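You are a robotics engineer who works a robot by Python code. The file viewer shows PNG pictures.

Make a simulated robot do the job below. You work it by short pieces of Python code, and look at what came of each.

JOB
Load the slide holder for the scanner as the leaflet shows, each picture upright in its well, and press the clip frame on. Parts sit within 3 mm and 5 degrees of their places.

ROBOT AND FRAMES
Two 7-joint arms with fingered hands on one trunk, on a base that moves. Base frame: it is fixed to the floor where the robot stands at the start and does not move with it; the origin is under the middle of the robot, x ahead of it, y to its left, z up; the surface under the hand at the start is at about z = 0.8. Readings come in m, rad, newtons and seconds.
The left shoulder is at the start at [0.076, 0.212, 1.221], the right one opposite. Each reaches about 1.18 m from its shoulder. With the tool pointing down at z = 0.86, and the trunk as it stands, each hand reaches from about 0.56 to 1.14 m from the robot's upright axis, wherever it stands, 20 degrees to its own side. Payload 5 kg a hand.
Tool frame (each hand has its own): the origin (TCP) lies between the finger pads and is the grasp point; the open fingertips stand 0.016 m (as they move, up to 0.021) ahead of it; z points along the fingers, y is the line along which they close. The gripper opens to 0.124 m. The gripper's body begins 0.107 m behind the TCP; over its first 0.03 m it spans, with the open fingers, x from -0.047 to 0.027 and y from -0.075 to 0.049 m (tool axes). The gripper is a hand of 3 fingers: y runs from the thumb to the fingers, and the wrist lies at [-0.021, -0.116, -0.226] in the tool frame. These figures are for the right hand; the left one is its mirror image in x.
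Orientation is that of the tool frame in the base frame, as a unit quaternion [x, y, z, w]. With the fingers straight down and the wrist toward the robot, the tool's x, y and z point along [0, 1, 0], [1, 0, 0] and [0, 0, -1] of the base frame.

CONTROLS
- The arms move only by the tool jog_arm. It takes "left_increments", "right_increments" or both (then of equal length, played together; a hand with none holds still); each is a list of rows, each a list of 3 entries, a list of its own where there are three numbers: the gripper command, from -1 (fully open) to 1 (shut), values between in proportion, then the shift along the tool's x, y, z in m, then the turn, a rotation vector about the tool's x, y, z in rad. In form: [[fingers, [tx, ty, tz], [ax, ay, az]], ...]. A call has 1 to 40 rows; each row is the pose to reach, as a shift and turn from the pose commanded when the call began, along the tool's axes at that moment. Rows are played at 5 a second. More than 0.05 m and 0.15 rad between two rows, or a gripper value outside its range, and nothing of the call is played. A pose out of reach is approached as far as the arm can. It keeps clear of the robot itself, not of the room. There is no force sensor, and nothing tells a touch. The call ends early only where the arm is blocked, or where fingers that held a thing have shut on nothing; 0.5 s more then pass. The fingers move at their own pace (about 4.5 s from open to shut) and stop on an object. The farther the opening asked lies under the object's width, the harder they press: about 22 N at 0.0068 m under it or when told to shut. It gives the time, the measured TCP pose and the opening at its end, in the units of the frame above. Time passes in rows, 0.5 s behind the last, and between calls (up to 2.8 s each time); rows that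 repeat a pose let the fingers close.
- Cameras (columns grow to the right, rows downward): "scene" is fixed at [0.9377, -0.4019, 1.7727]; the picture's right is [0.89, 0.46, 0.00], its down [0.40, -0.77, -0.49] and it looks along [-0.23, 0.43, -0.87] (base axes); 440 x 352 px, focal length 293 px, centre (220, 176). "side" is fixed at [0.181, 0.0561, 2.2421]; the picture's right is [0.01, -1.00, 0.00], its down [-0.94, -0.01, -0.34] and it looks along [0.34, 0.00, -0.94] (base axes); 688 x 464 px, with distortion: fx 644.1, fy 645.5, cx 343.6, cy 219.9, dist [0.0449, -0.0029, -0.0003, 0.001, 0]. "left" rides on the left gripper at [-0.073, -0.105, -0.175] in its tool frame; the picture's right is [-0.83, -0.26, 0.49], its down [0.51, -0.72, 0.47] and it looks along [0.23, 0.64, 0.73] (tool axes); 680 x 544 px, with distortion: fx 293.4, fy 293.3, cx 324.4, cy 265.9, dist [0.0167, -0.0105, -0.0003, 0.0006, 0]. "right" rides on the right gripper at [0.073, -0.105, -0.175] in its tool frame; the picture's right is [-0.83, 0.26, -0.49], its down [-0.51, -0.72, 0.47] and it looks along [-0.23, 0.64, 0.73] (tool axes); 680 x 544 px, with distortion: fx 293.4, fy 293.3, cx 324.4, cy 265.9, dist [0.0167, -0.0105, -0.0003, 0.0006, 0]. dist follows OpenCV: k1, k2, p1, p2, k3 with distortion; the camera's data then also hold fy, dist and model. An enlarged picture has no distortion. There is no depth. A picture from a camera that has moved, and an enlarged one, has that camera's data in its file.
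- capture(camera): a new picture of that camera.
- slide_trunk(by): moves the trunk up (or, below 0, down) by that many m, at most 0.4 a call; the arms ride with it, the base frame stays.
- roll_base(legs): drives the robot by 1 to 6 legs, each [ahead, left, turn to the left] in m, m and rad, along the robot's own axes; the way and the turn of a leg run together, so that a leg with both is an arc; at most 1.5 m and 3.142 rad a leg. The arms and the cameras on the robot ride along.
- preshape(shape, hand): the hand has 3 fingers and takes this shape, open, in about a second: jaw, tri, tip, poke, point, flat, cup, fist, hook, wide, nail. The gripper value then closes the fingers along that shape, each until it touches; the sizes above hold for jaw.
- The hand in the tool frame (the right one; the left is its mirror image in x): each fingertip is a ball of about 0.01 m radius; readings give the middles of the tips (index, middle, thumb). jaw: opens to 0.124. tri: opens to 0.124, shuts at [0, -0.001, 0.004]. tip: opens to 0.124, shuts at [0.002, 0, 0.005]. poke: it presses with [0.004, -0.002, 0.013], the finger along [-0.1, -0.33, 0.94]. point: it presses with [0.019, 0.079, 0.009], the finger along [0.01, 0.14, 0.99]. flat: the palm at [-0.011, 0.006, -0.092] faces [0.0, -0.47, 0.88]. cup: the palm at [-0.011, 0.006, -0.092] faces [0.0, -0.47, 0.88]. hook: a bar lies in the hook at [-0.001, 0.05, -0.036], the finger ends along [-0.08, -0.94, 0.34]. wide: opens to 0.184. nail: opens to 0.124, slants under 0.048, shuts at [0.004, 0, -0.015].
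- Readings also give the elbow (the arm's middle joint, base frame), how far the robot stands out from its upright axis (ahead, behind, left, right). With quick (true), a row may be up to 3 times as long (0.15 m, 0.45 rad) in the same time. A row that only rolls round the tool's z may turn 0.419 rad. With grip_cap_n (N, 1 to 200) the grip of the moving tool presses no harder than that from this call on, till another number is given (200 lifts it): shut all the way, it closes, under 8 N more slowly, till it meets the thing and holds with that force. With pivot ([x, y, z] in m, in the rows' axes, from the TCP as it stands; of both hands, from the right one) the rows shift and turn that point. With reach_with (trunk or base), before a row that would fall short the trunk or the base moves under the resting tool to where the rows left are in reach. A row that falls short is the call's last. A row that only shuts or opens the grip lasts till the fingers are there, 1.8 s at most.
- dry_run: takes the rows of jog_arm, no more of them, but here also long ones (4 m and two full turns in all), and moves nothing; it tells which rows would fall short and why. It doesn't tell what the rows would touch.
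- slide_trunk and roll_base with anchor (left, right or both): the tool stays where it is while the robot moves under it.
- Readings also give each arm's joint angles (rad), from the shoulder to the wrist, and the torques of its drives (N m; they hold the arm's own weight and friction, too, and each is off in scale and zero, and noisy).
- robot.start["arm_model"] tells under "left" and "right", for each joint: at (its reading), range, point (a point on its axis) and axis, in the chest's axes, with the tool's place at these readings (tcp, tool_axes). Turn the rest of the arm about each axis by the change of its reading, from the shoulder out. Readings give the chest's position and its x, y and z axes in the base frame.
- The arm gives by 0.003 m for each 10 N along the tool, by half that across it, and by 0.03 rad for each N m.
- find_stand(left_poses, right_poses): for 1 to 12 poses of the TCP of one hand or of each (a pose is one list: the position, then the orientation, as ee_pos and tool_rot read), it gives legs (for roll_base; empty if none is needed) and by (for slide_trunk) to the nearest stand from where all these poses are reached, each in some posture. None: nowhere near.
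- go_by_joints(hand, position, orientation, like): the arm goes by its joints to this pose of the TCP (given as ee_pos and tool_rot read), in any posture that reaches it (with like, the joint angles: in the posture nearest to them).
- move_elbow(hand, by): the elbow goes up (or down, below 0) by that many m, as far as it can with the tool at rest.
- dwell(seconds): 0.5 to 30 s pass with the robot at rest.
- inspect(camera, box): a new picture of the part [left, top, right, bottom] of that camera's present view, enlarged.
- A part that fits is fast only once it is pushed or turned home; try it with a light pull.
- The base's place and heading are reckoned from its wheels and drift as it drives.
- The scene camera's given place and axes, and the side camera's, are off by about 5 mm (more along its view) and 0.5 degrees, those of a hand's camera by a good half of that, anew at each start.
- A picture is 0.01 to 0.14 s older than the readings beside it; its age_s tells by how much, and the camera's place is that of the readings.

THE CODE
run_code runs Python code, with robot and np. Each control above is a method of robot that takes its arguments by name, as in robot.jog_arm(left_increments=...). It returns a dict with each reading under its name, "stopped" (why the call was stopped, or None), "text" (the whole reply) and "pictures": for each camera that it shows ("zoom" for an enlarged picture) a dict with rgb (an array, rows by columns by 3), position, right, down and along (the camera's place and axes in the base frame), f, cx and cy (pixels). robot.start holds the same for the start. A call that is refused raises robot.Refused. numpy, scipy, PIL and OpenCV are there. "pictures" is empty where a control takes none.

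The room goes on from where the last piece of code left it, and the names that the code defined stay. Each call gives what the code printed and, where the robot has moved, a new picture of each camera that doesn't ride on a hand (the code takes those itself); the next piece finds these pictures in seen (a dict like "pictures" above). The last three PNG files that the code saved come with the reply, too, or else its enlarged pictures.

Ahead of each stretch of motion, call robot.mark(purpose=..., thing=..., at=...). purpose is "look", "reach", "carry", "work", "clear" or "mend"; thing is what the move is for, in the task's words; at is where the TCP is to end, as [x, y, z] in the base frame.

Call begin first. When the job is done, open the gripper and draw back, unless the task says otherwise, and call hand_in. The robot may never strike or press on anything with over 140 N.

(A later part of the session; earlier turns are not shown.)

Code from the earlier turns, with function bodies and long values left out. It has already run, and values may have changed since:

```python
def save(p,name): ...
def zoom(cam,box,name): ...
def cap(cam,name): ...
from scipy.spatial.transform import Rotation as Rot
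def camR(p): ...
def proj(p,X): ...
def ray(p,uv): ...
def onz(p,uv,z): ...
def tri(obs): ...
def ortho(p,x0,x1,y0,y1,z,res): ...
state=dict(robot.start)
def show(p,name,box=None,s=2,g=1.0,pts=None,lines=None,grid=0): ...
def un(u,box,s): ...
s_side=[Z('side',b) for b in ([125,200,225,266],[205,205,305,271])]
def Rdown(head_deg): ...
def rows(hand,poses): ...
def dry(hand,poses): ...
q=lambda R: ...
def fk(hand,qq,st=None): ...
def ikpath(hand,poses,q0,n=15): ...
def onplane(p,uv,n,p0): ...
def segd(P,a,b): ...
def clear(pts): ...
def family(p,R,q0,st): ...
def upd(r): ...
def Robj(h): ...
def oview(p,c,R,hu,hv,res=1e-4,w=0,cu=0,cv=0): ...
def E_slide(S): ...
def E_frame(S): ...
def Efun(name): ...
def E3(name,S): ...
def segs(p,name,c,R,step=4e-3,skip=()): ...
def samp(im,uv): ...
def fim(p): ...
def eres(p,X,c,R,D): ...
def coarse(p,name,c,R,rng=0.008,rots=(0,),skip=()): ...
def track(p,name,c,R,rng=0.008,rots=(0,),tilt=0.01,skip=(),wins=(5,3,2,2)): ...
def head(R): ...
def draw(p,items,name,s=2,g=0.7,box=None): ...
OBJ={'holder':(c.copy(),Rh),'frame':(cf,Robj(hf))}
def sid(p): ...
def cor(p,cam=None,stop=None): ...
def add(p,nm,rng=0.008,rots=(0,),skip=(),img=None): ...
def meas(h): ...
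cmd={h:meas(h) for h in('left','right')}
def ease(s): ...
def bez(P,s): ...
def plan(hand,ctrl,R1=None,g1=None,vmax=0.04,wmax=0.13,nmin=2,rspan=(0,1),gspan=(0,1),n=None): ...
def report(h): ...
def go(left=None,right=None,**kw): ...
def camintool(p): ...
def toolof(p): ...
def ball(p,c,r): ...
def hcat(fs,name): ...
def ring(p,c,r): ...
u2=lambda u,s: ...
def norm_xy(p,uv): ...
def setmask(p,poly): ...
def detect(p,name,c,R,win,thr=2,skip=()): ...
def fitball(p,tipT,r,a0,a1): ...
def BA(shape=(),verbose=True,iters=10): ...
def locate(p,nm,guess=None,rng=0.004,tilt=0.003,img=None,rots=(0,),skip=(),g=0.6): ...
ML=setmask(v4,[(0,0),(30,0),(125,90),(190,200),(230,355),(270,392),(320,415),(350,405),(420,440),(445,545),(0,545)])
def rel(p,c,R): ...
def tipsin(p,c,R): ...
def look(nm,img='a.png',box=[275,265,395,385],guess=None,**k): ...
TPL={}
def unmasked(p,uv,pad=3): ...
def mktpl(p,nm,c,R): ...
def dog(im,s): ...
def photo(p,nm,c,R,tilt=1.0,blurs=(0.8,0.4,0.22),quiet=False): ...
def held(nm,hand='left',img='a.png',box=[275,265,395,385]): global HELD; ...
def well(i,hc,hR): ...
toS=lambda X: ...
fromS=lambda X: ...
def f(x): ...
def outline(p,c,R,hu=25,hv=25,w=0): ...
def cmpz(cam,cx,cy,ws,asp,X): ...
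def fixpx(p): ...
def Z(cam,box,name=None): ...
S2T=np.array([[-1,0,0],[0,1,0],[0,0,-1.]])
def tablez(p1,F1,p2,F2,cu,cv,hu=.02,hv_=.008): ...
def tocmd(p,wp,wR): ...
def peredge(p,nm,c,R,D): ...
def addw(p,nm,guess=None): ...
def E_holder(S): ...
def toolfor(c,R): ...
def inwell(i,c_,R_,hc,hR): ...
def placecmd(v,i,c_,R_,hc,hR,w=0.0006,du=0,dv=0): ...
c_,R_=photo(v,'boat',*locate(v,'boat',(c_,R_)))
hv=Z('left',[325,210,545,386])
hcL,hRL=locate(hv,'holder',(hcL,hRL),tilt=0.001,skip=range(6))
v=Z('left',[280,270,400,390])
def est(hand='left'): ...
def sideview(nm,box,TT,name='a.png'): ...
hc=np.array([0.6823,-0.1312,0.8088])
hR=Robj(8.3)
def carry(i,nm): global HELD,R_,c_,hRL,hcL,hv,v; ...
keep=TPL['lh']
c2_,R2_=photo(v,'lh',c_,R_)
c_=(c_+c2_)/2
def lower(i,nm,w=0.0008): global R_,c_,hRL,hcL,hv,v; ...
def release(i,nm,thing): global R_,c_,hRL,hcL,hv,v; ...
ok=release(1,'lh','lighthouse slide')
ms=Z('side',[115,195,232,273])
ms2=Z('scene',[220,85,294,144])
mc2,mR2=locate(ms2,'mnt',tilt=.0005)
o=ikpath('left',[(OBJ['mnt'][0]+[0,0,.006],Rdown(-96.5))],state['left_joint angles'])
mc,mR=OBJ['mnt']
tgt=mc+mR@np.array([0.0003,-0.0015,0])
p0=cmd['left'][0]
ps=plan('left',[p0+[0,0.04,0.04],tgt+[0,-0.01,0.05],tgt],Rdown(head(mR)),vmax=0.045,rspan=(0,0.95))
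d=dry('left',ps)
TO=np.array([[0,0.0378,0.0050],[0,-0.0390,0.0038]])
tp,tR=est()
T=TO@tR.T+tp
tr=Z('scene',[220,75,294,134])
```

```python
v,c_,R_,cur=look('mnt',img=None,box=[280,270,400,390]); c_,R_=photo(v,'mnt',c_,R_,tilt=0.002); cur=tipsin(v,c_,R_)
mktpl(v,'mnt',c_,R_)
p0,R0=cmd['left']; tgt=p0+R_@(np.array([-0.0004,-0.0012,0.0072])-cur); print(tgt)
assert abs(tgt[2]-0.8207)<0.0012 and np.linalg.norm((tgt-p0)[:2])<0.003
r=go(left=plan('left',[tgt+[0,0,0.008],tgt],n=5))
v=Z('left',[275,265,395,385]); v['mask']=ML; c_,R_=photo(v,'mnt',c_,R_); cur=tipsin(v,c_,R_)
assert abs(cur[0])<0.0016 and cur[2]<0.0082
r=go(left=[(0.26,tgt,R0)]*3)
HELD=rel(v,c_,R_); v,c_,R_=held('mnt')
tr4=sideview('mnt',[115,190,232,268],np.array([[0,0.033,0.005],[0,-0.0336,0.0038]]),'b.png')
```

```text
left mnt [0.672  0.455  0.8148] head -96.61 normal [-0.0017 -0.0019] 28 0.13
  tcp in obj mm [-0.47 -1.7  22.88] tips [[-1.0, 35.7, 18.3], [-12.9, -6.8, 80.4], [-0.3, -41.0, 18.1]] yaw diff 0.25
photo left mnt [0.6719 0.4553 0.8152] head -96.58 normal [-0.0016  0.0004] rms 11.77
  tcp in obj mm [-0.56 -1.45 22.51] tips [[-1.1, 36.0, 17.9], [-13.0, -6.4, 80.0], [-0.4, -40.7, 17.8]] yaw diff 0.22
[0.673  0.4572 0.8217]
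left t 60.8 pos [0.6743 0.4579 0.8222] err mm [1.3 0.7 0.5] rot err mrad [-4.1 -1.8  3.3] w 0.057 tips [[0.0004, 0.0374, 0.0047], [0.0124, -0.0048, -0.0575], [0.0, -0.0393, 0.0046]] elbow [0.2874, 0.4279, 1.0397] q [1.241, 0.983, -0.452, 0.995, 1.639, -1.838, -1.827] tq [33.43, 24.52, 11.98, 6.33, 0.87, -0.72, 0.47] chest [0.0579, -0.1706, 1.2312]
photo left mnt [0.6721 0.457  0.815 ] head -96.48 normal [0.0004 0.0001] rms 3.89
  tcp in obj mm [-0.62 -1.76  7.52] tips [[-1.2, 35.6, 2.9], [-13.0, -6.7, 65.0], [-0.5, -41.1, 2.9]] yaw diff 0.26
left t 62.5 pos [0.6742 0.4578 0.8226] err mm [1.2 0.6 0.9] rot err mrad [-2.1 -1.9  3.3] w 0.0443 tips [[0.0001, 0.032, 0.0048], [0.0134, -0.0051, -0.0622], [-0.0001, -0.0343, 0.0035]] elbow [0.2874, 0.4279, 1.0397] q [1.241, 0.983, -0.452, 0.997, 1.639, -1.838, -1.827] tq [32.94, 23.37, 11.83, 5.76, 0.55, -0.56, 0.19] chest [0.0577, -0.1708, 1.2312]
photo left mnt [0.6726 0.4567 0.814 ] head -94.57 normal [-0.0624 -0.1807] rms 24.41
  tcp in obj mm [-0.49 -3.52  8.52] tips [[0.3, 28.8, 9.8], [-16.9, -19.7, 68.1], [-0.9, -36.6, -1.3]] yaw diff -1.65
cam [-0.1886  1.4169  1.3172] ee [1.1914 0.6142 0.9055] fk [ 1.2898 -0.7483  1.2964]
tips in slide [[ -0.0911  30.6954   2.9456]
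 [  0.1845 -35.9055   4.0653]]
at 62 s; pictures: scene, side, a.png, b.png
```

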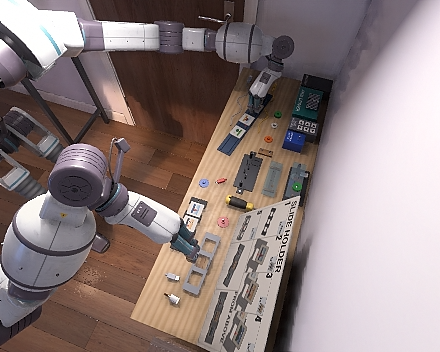

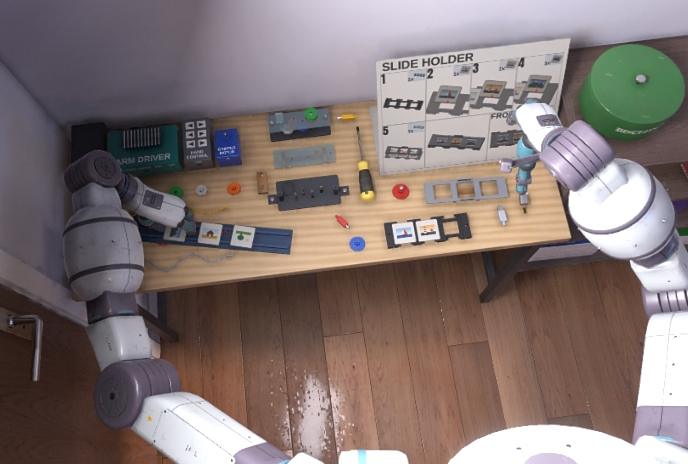

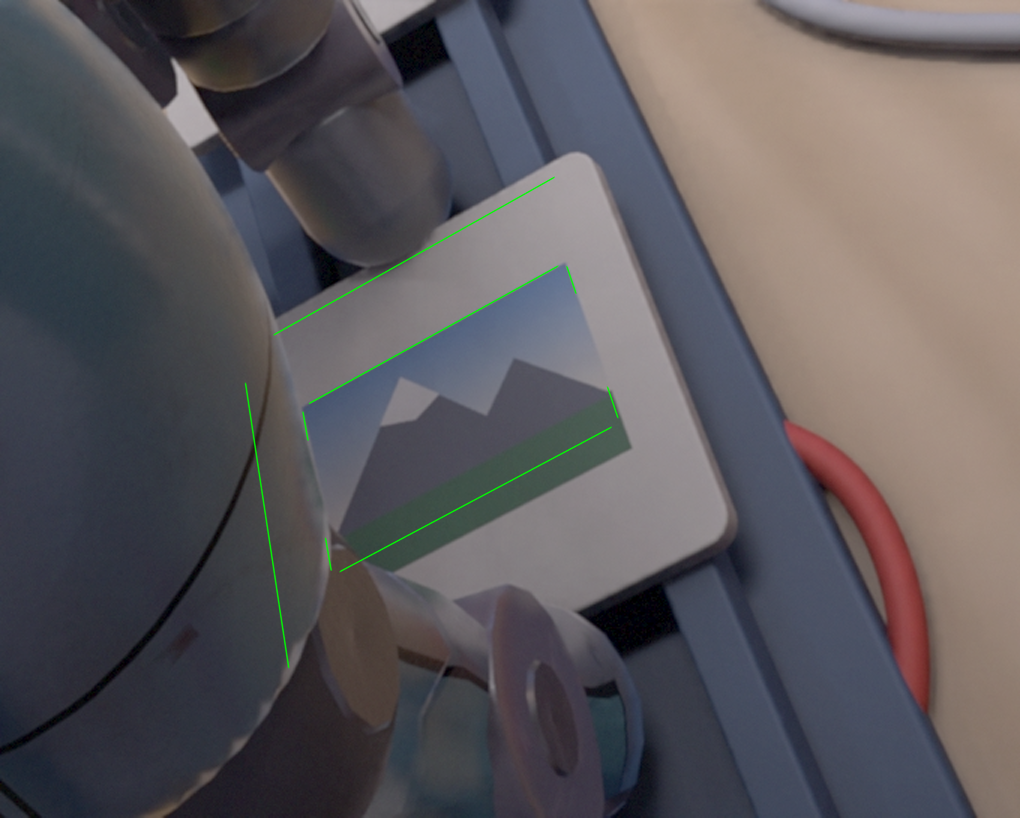

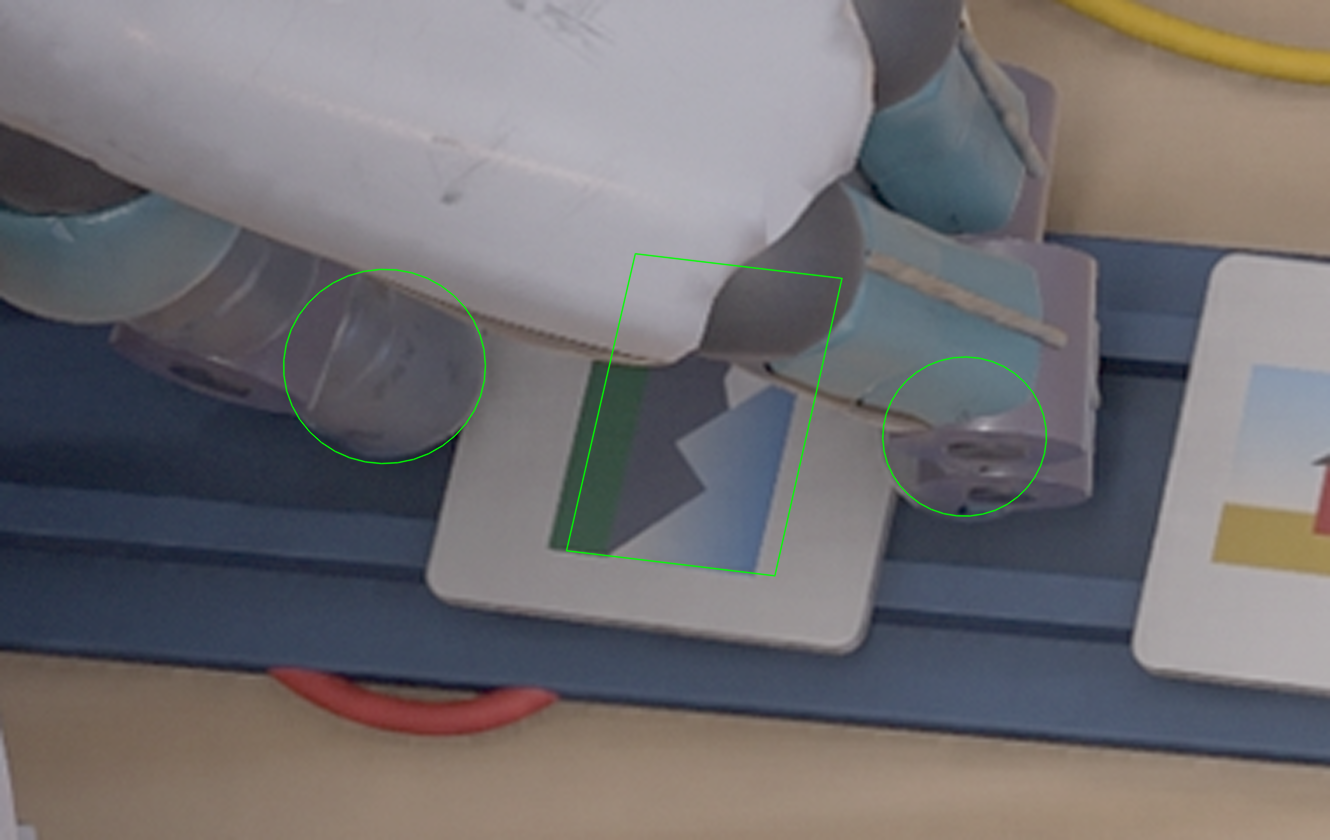

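```python
def held(nm,hand='left',img='a.png',box=[275,265,395,385]):
    global HELD
    v=Z(hand,box); v['mask']=ML; tp,tR=toolof(v); c,R=coarse(cor(v),nm,tp+tR@HELD[0],tR@HELD[1],0.003); c,R=photo(v,nm,c,R); tipsin(v,c,R); HELD=rel(v,c,R)
    if img: draw(cor(v),[(nm,c,R,None)],img,s=1.5,g=0.6)
    return v,c,R
HELD=(np.array([-0.0006,0.0,0.0075]),S2T); v,c_,R_=held('mnt',img=None)
p0,R0=cmd['left']
robot.mark(purpose='carry',thing='mountain slide',at=[0.690,-0.187,0.817])
r=go(left=[(0.26,p0+[0,0,h],R0) for h in(.002,.007,.014)])
v,c_,R_=held('mnt')
```

```text
photo left mnt [0.6722 0.4592 0.8151] head -96.87 normal [0.0007 0.0002] rms 4.03
  tcp in obj mm [-0.7   0.49  7.95] tips [[-1.2, 32.5, 3.2], [-14.0, -4.8, 70.2], [-0.2, -33.8, 4.4]] yaw diff 0.65
left t 63.5 pos [0.6746 0.4565 0.8352] err mm [ 1.6 -0.7 -0.5] rot err mrad [-2.1 -1.9  3.3] w 0.0447 tips [[-0.0016, 0.0333, 0.0047], [0.0133, -0.0046, -0.0566], [0.0006, -0.0342, 0.0038]] elbow [0.2853, 0.4291, 1.0426] q [1.248, 0.991, -0.445, 1.012, 1.644, -1.852, -1.81] tq [34.09, 23.27, 13.11, 6.49, 0.92, -0.85, 0.37] chest [0.0578, -0.1708, 1.2312]
photo left mnt [0.673  0.4501 0.8155] head -98.20 normal [-0.0334 -0.065 ] rms 29.94
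  tcp in obj mm [ 0.25 -8.58 19.59] tips [[0.8, 25.0, 17.3], [-14.2, -17.6, 75.4], [0.9, -42.4, 13.4]] yaw diff 1.90
at 64 s; pictures: scene, side, a.png
```

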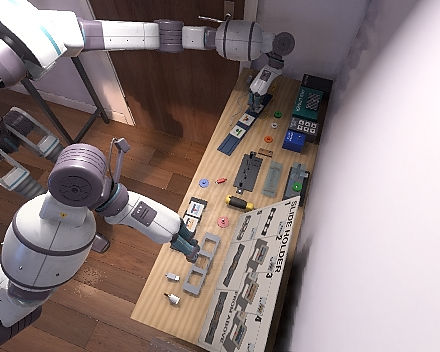

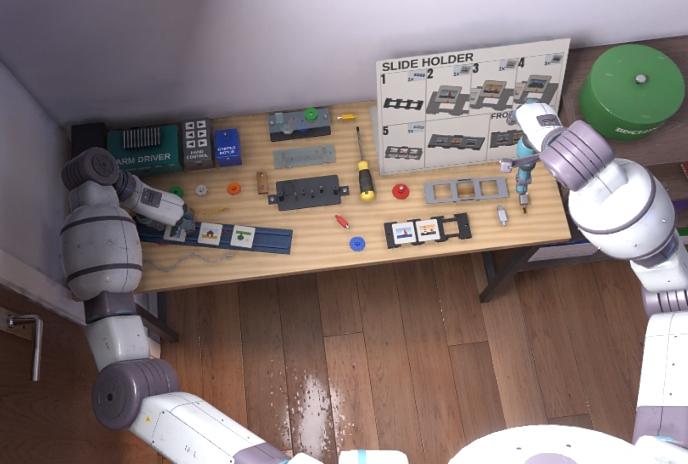

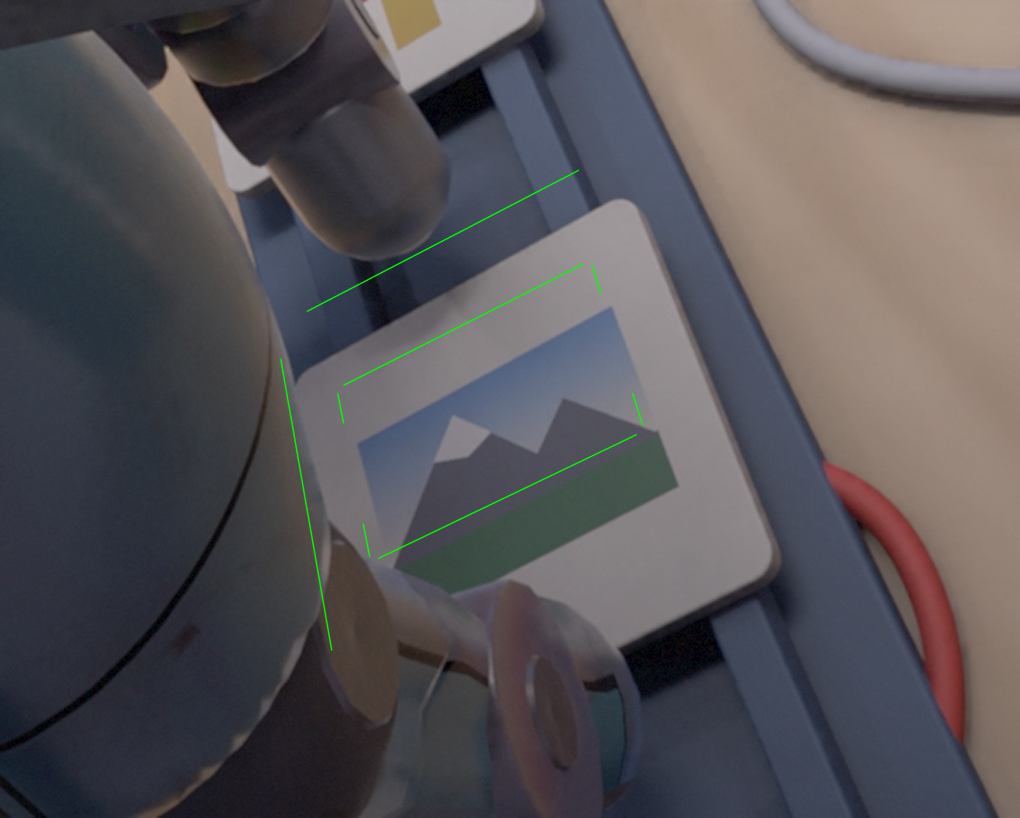

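```python
v=Z('left',[280,270,400,390]); v['mask']=ML
c_,R_=photo(v,'mnt',*coarse(cor(v),'mnt',np.array([0.6722,0.4592,0.8151]),Robj(-96.8),0.004),tilt=0.002); cur=tipsin(v,c_,R_)
p0,R0=cmd['left']; tgt=p0+R_@(np.array([-0.0003,-0.0002,0.0066])-cur); print(tgt); tgt[2]=np.clip(tgt[2],0.8203,0.8208)
tp,tR=toolof(v); R1=Rot.from_euler('z',head(R_)-head(tR),degrees=True).as_matrix()@R0
robot.mark(purpose='mend',thing='mountain slide',at=list(map(float,tgt)))
r=go(left=[(0.10,np.r_[tgt[:2],p0[2]-0.001],R1)]+[(0.10,tgt+[0,0,h],R1) for h in(.011,.006,.002,0)])
v=Z('left',[275,265,395,385]); v['mask']=ML; c_,R_=photo(v,'mnt',*coarse(cor(v),'mnt',c_,R_,0.003)); cur=tipsin(v,c_,R_)
assert abs(cur[0])<0.0016 and cur[2]<0.0075
r=go(left=[(0.30,tgt,R1)]*3,grip_cap_n=2)
HELD=rel(v,c_,R_); v,c_,R_=held('mnt')
```

```text
photo left mnt [0.6733 0.4574 0.8142] head -96.89 normal [-0.0018  0.003 ] rms 8.86
  tcp in obj mm [-0.15  0.13 21.44] tips [[1.1, 33.4, 16.7], [-13.5, -4.6, 78.0], [-0.4, -34.1, 17.7]] yaw diff 0.59
[0.6732 0.4575 0.8209]
left t 64.8 pos [0.6737 0.4569 0.8214] err mm [ 0.5 -0.6  0.6] rot err mrad [-4.1 -1.7 -0.4] w 0.0529 tips [[0.0001, 0.0382, 0.0054], [0.0133, -0.0046, -0.0566], [-0.0011, -0.0383, 0.0039]] elbow [0.2903, 0.4297, 1.0346] q [1.243, 0.979, -0.452, 0.99, 1.634, -1.847, -1.841] tq [32.95, 23.24, 11.83, 5.95, 0.61, -0.86, 0.19] chest [0.0578, -0.1707, 1.2312]
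photo left mnt [0.6722 0.4584 0.8137] head -96.88 normal [0.0005 0.0003] rms 3.99
  tcp in obj mm [-0.15 -0.21  6.73] tips [[-0.2, 38.0, 1.4], [-13.4, -4.8, 63.3], [0.9, -38.5, 2.8]] yaw diff -0.14
left t 65.7 pos [0.6736 0.4569 0.8211] err mm [ 0.4 -0.6  0.3] rot err mrad [-2.1 -1.9 -0.4] w 0.0491 tips [[-0.0001, 0.0332, 0.0043], [0.0119, -0.0032, -0.0605], [-0.0002, -0.0346, 0.0028]] elbow [0.2903, 0.4297, 1.0346] q [1.243, 0.981, -0.452, 0.991, 1.632, -1.845, -1.841] tq [33.14, 23.29, 11.59, 7.35, 1.0, -0.66, 0.25] chest [0.0578, -0.1707, 1.2312]
photo left mnt [0.6719 0.4579 0.8139] head -97.21 normal [0.0018 0.0089] rms 4.15
  tcp in obj mm [-0.32 -0.7   6.12] tips [[-0.3, 32.5, 1.5], [-12.2, -3.4, 66.7], [-0.0, -35.3, 3.6]] yaw diff 0.16
at 66 s; pictures: scene, side, a.png
```

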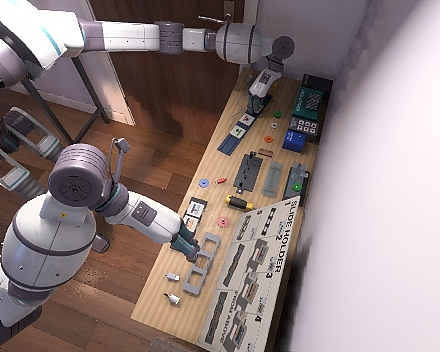

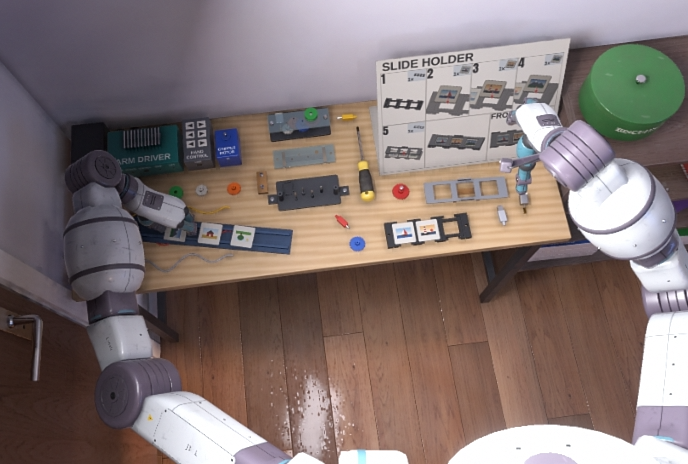

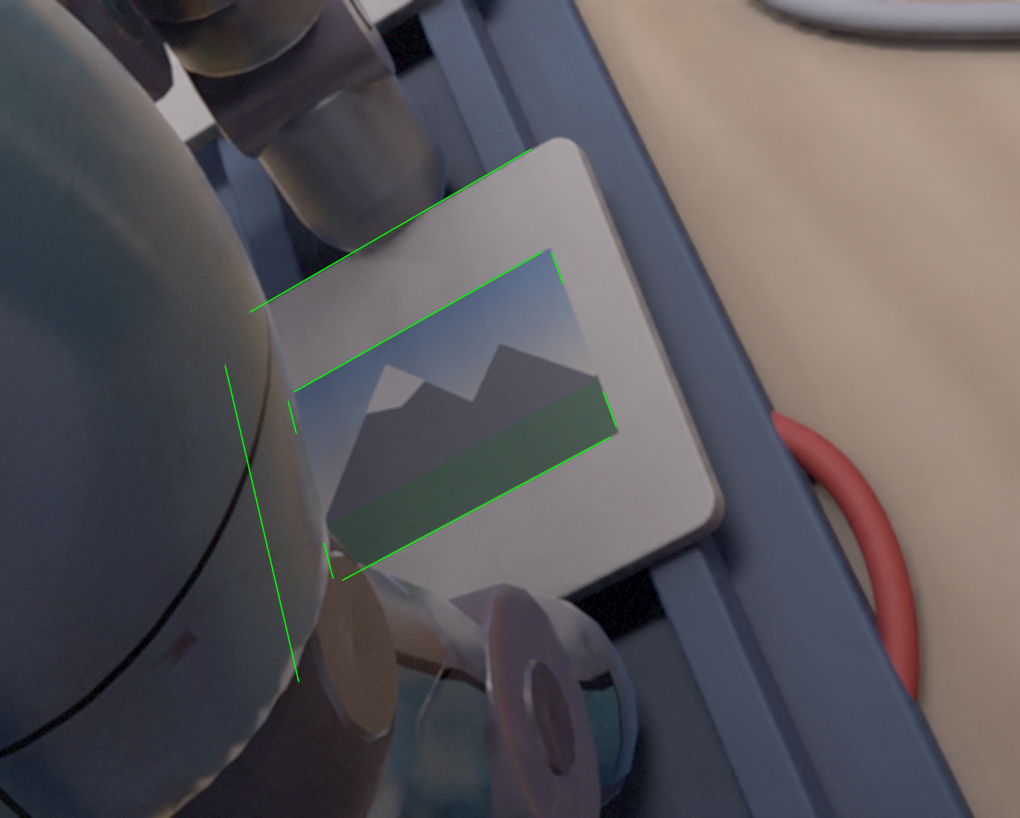

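```python
p0,R0=cmd['left']
robot.mark(purpose='carry',thing='mountain slide',at=[0.690,-0.187,0.817])
r=go(left=[(0.30,p0+[0,0,h],R0) for h in(.0005,.002,.007,.014)])
v,c_,R_=held('mnt')
```

```text
left t 67.0 pos [0.6745 0.4567 0.8343] err mm [ 1.3 -0.8 -0.5] rot err mrad [-2.1 -1.9 -0.4] w 0.0491 tips [[-0.0001, 0.0332, 0.0043], [0.0119, -0.0032, -0.0605], [-0.0002, -0.0346, 0.0028]] elbow [0.2909, 0.4309, 1.0435] q [1.253, 0.984, -0.447, 1.004, 1.635, -1.861, -1.824] tq [33.59, 23.56, 11.92, 6.89, 0.89, -0.8, 0.33] chest [0.0577, -0.1707, 1.2312]
photo left mnt [0.6722 0.4565 0.8274] head -97.14 normal [0.0038 0.011 ] rms 4.12
  tcp in obj mm [-0.3  -0.76  6.18] tips [[-0.3, 32.4, 1.6], [-12.0, -3.4, 66.7], [-0.0, -35.4, 3.7]] yaw diff 0.14
at 67 s; pictures: scene, side, a.png
```

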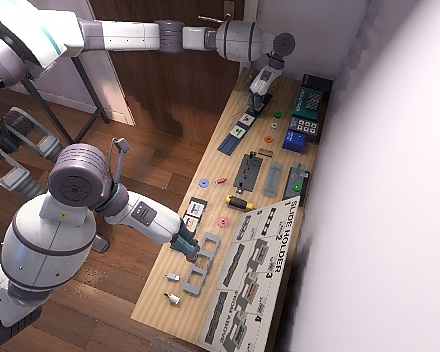

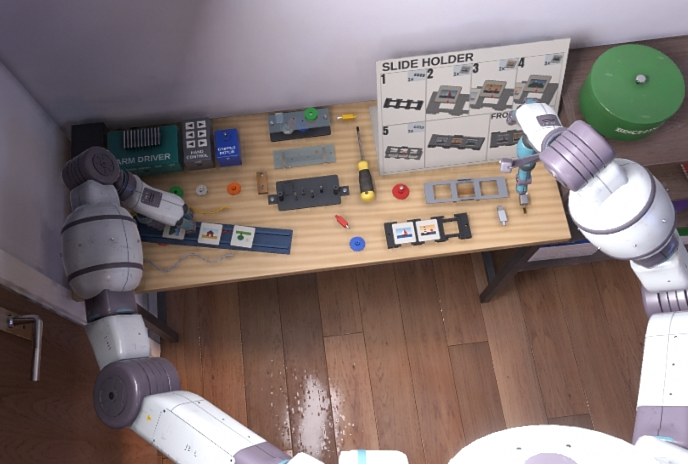

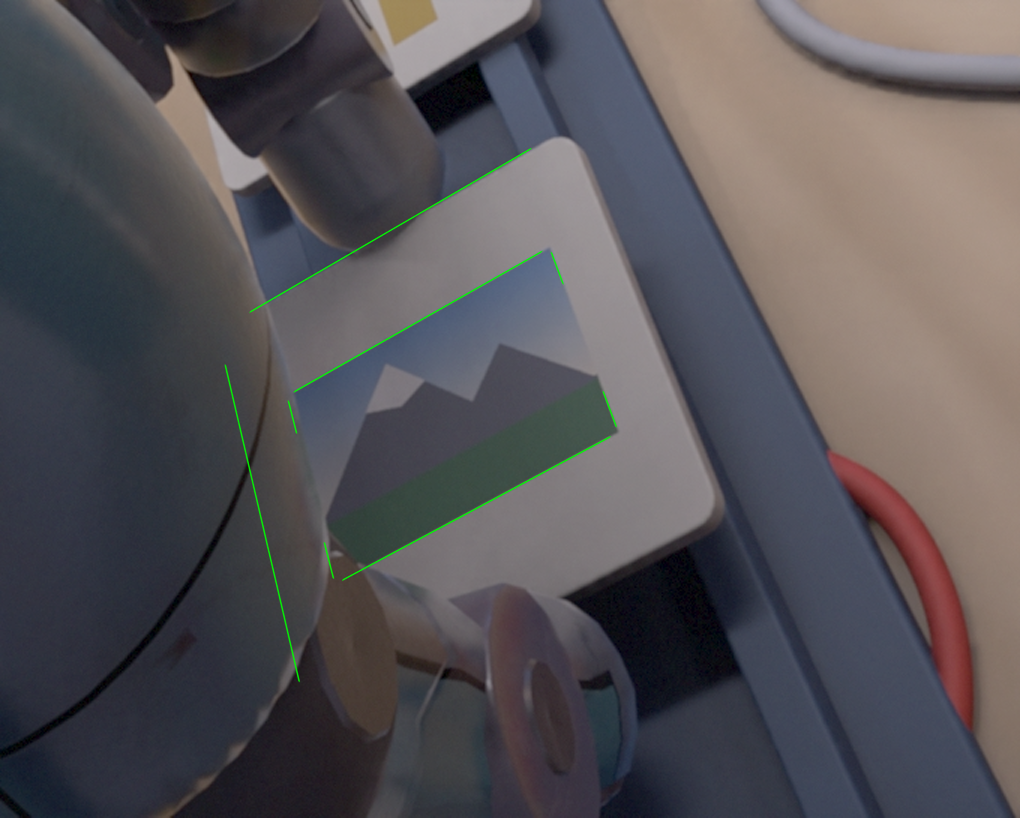

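```python
i=2; tgt=well(i,hc,hR)+hR@np.array([-0.0005,-0.0010,0]); tgt[2]=0.8245; p0=cmd['left'][0]
ps=plan('left',[p0+[0,-0.02,0.02],tgt+[0,0.012,0.035],tgt],Rdown(head(hR)+0.1),vmax=0.042,rspan=(0,0.92))
print(len(ps),min(p[2] for g,p,R in ps if p[1]>tgt[1]+0.004)); d=dry('left',ps)
assert 'every row is in reach' in d['text']
r=go(left=ps)
v,c_,R_=held('mnt')
hv=Z('left',[300,240,440,385]); hv['mask']=ML; hcL,hRL=locate(hv,'holder',(hc,hR),tilt=0.001,img='b.png',skip=range(18)); inwell(i,c_,R_,hcL,hRL)
```

```text
34 0.8302414584043851
every row is in reach
left fingertips at the last pose, as now bent (base frame): [[0.722, -0.182, 0.82], [0.684, -0.176, 0.885], [0.656, -0.192, 0.821]]
left t 73.9 pos [ 0.6892 -0.1862  0.8247] err mm [-0.1  0.1  0.2] rot err mrad [ 2.8  0.2 -5. ] w 0.0491 tips [[-0.0001, 0.0332, 0.0043], [0.0119, -0.0032, -0.0605], [-0.0002, -0.0346, 0.0028]] elbow [0.361, 0.1531, 0.8484] q [1.096, 0.288, -0.815, 1.969, 0.108, -1.791, 0.969] tq [33.64, -4.02, 9.57, 8.92, -1.1, 0.62, 0.34] chest [0.0578, -0.1706, 1.231]
photo left mnt [ 0.6896 -0.1872  0.819 ] head 7.93 normal [-0.0122 -0.0018] rms 6.69
  tcp in obj mm [-0.21 -0.93  6.43] tips [[-0.2, 32.2, 1.8], [-12.0, -3.5, 67.0], [0.1, -35.6, 4.0]] yaw diff 0.13
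left holder [ 0.6823 -0.1325  0.8094] head 8.30 normal [-0.0001 -0.    ] 23 0.22
slide in well [-0.7993 -0.6981  9.5588] [ 0.6996  0.0012 -0.3707]
at 74 s; pictures: scene, side, a.png, b.png
```

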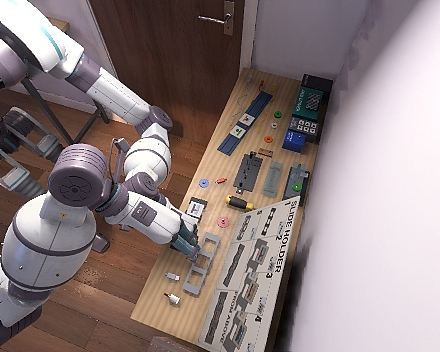

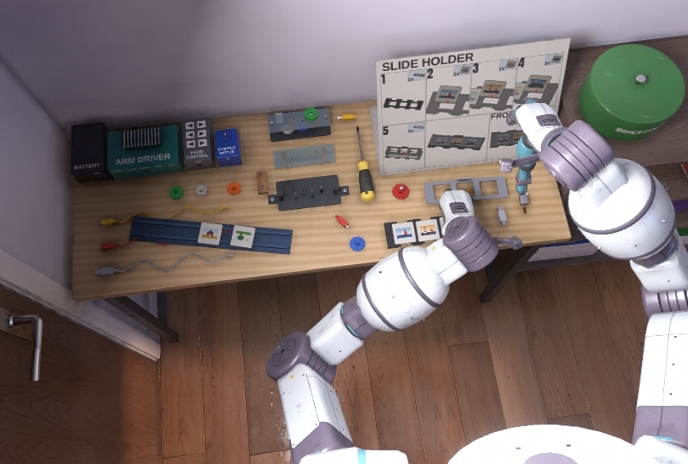

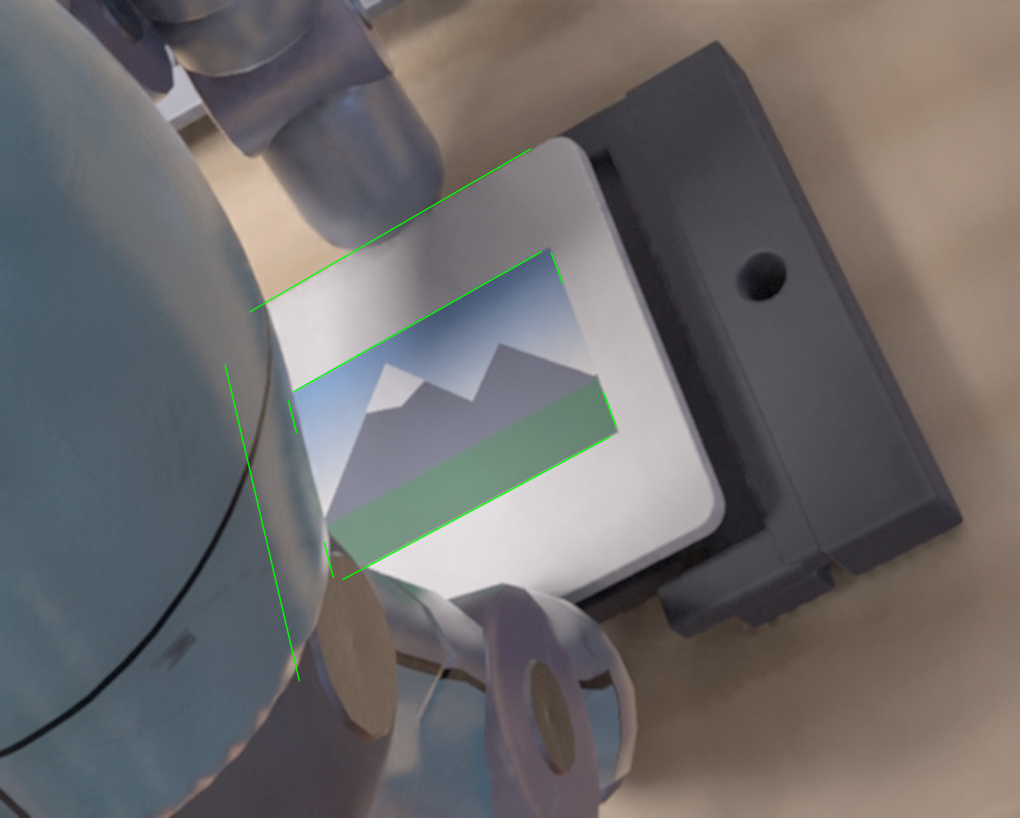

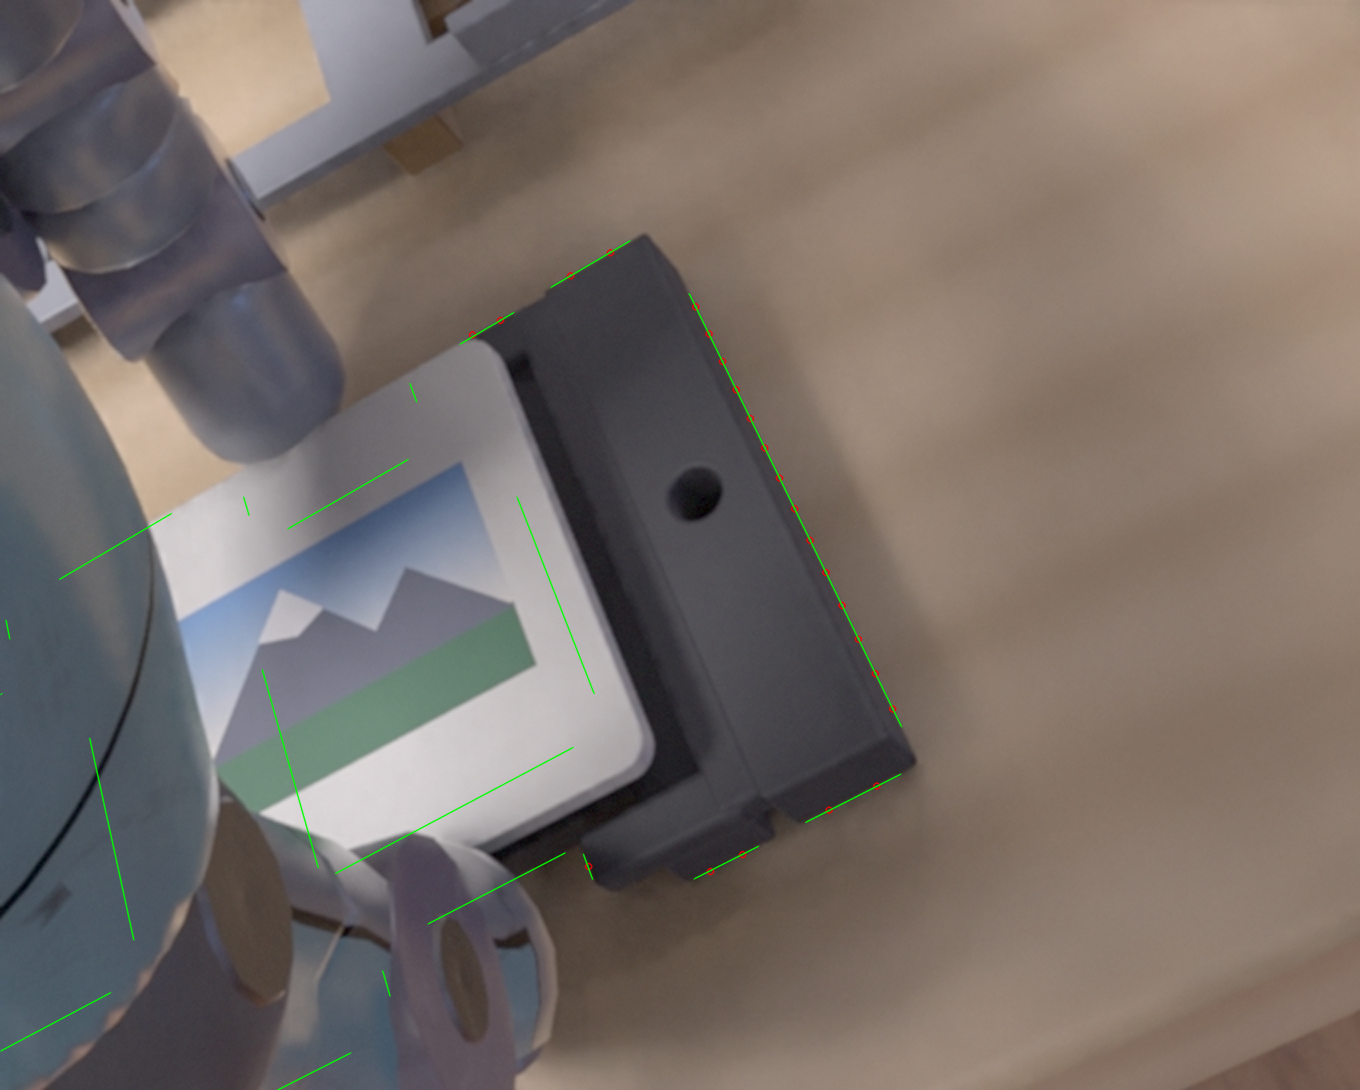

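```python
tgt,Rc=placecmd(v,2,c_,R_,hcL,hRL,w=0.0009); p0,R0=cmd['left']
r=go(left=[(0.30,np.r_[tgt[:2],p0[2]+(tgt[2]-p0[2])*a],Rc) for a in(.12,.4,.7,.92,1)])
v,c_,R_=held('mnt')
hv=Z('left',[300,240,440,385]); hv['mask']=ML; hcL,hRL=locate(hv,'holder',(hcL,hRL),tilt=0.001,skip=range(18)); inwell(2,c_,R_,hcL,hRL)
```

```text
left t 75.1 pos [ 0.6907 -0.1884  0.8157] err mm [ 0.6 -1.4 -0.1] rot err mrad [ 1.5 -1.3 -4.5] w 0.0492 tips [[-0.0001, 0.0332, 0.0043], [0.0119, -0.0032, -0.0605], [-0.0002, -0.0346, 0.0028]] elbow [0.357, 0.1488, 0.8473] q [1.087, 0.286, -0.82, 1.957, 0.096, -1.778, 0.977] tq [33.23, -2.97, 9.13, 9.24, -1.03, 0.51, 0.25] chest [0.0578, -0.1707, 1.231]
photo left mnt [ 0.6905 -0.1871  0.8083] head 8.39 normal [-0.0093 -0.0012] rms 6.62
  tcp in obj mm [-0.18 -0.89  6.33] tips [[-0.2, 32.3, 1.7], [-12.0, -3.6, 66.9], [0.2, -35.5, 3.9]] yaw diff 0.25
left holder [ 0.6822 -0.1314  0.8074] head 8.34 normal [-0.0001 -0.0001] 24 0.14
slide in well [0.3886 0.1013 0.9185] [ 0.5331 -0.0141  0.0474]
at 75 s; pictures: scene, side, a.png
```

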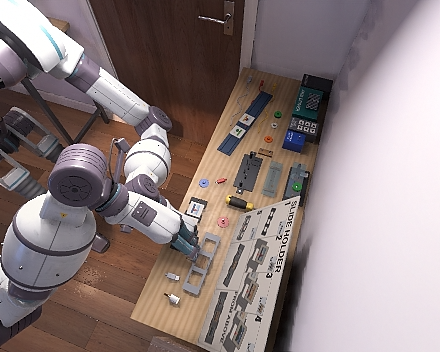

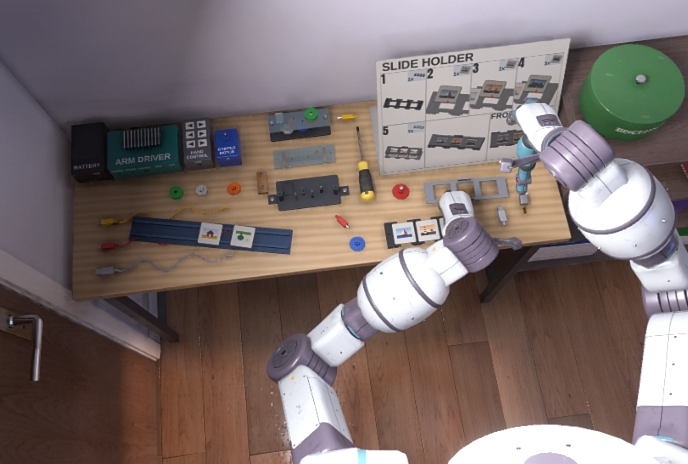

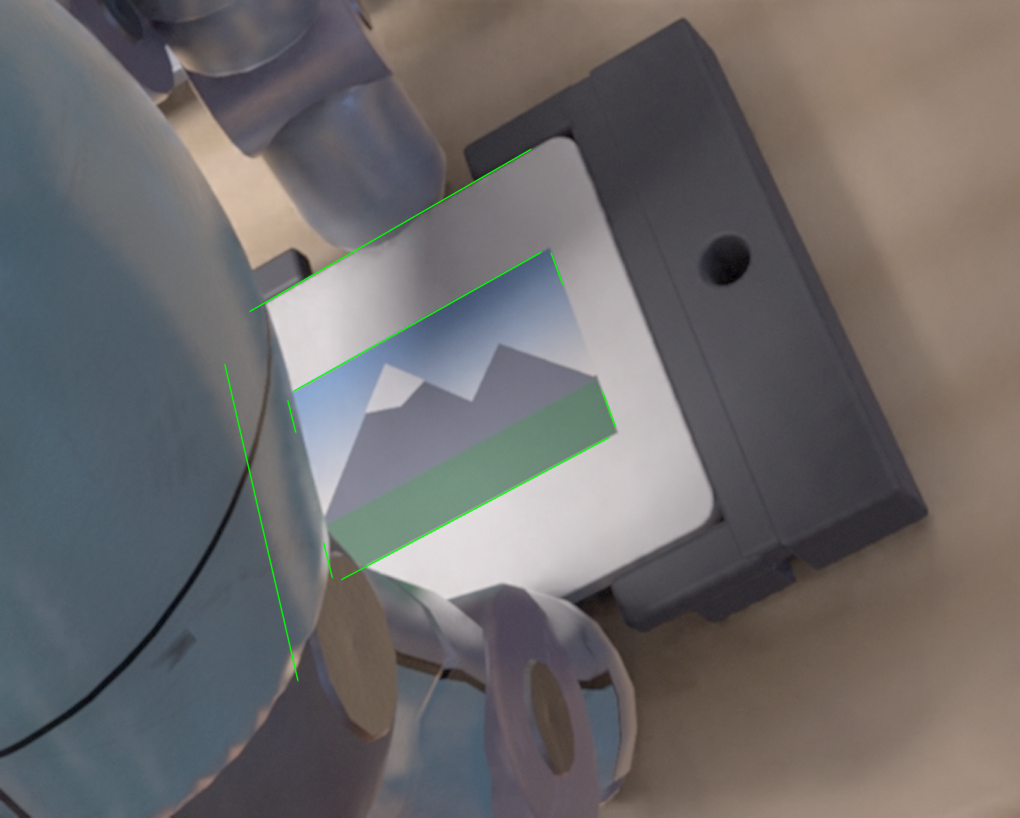

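```python
ok=release(2,'mnt','mountain slide')
fv2=Z('left',[255,130,455,290]); show(fv2,'b.png',s=2,g=.7); cap('left','c.png')
```

```text
left t 77.3 pos [ 0.6906 -0.1877  0.8401] err mm [ 0.5 -0.7 -0.7] rot err mrad [-0.  -0.  -4.5] w 0.0572 tips [[-0.0005, 0.0385, 0.005], [0.0126, -0.0033, -0.0569], [0.0002, -0.0378, 0.0035]] elbow [0.3653, 0.1422, 0.8494] q [1.112, 0.274, -0.803, 1.977, 0.11, -1.824, 0.962] tq [34.38, -3.97, 9.8, 9.37, -0.89, 0.52, 0.24] chest [0.0579, -0.1706, 1.231]
left mnt [ 0.6886 -0.1872  0.8087] head 8.44 normal [ 0.0057 -0.002 ] 32 0.30
photo left mnt [ 0.6885 -0.1872  0.8089] head 8.41 normal [ 0.0011 -0.0014] rms 4.57
left holder [ 0.6806 -0.1315  0.8079] head 8.27 normal [-0.0001 -0.0003] 27 0.15
slide in well [ 0.29   -0.2313  1.0556] [-0.0598  0.0731  0.1371]
at 77 s; pictures: scene, side, a.png, b.png, c.png
```

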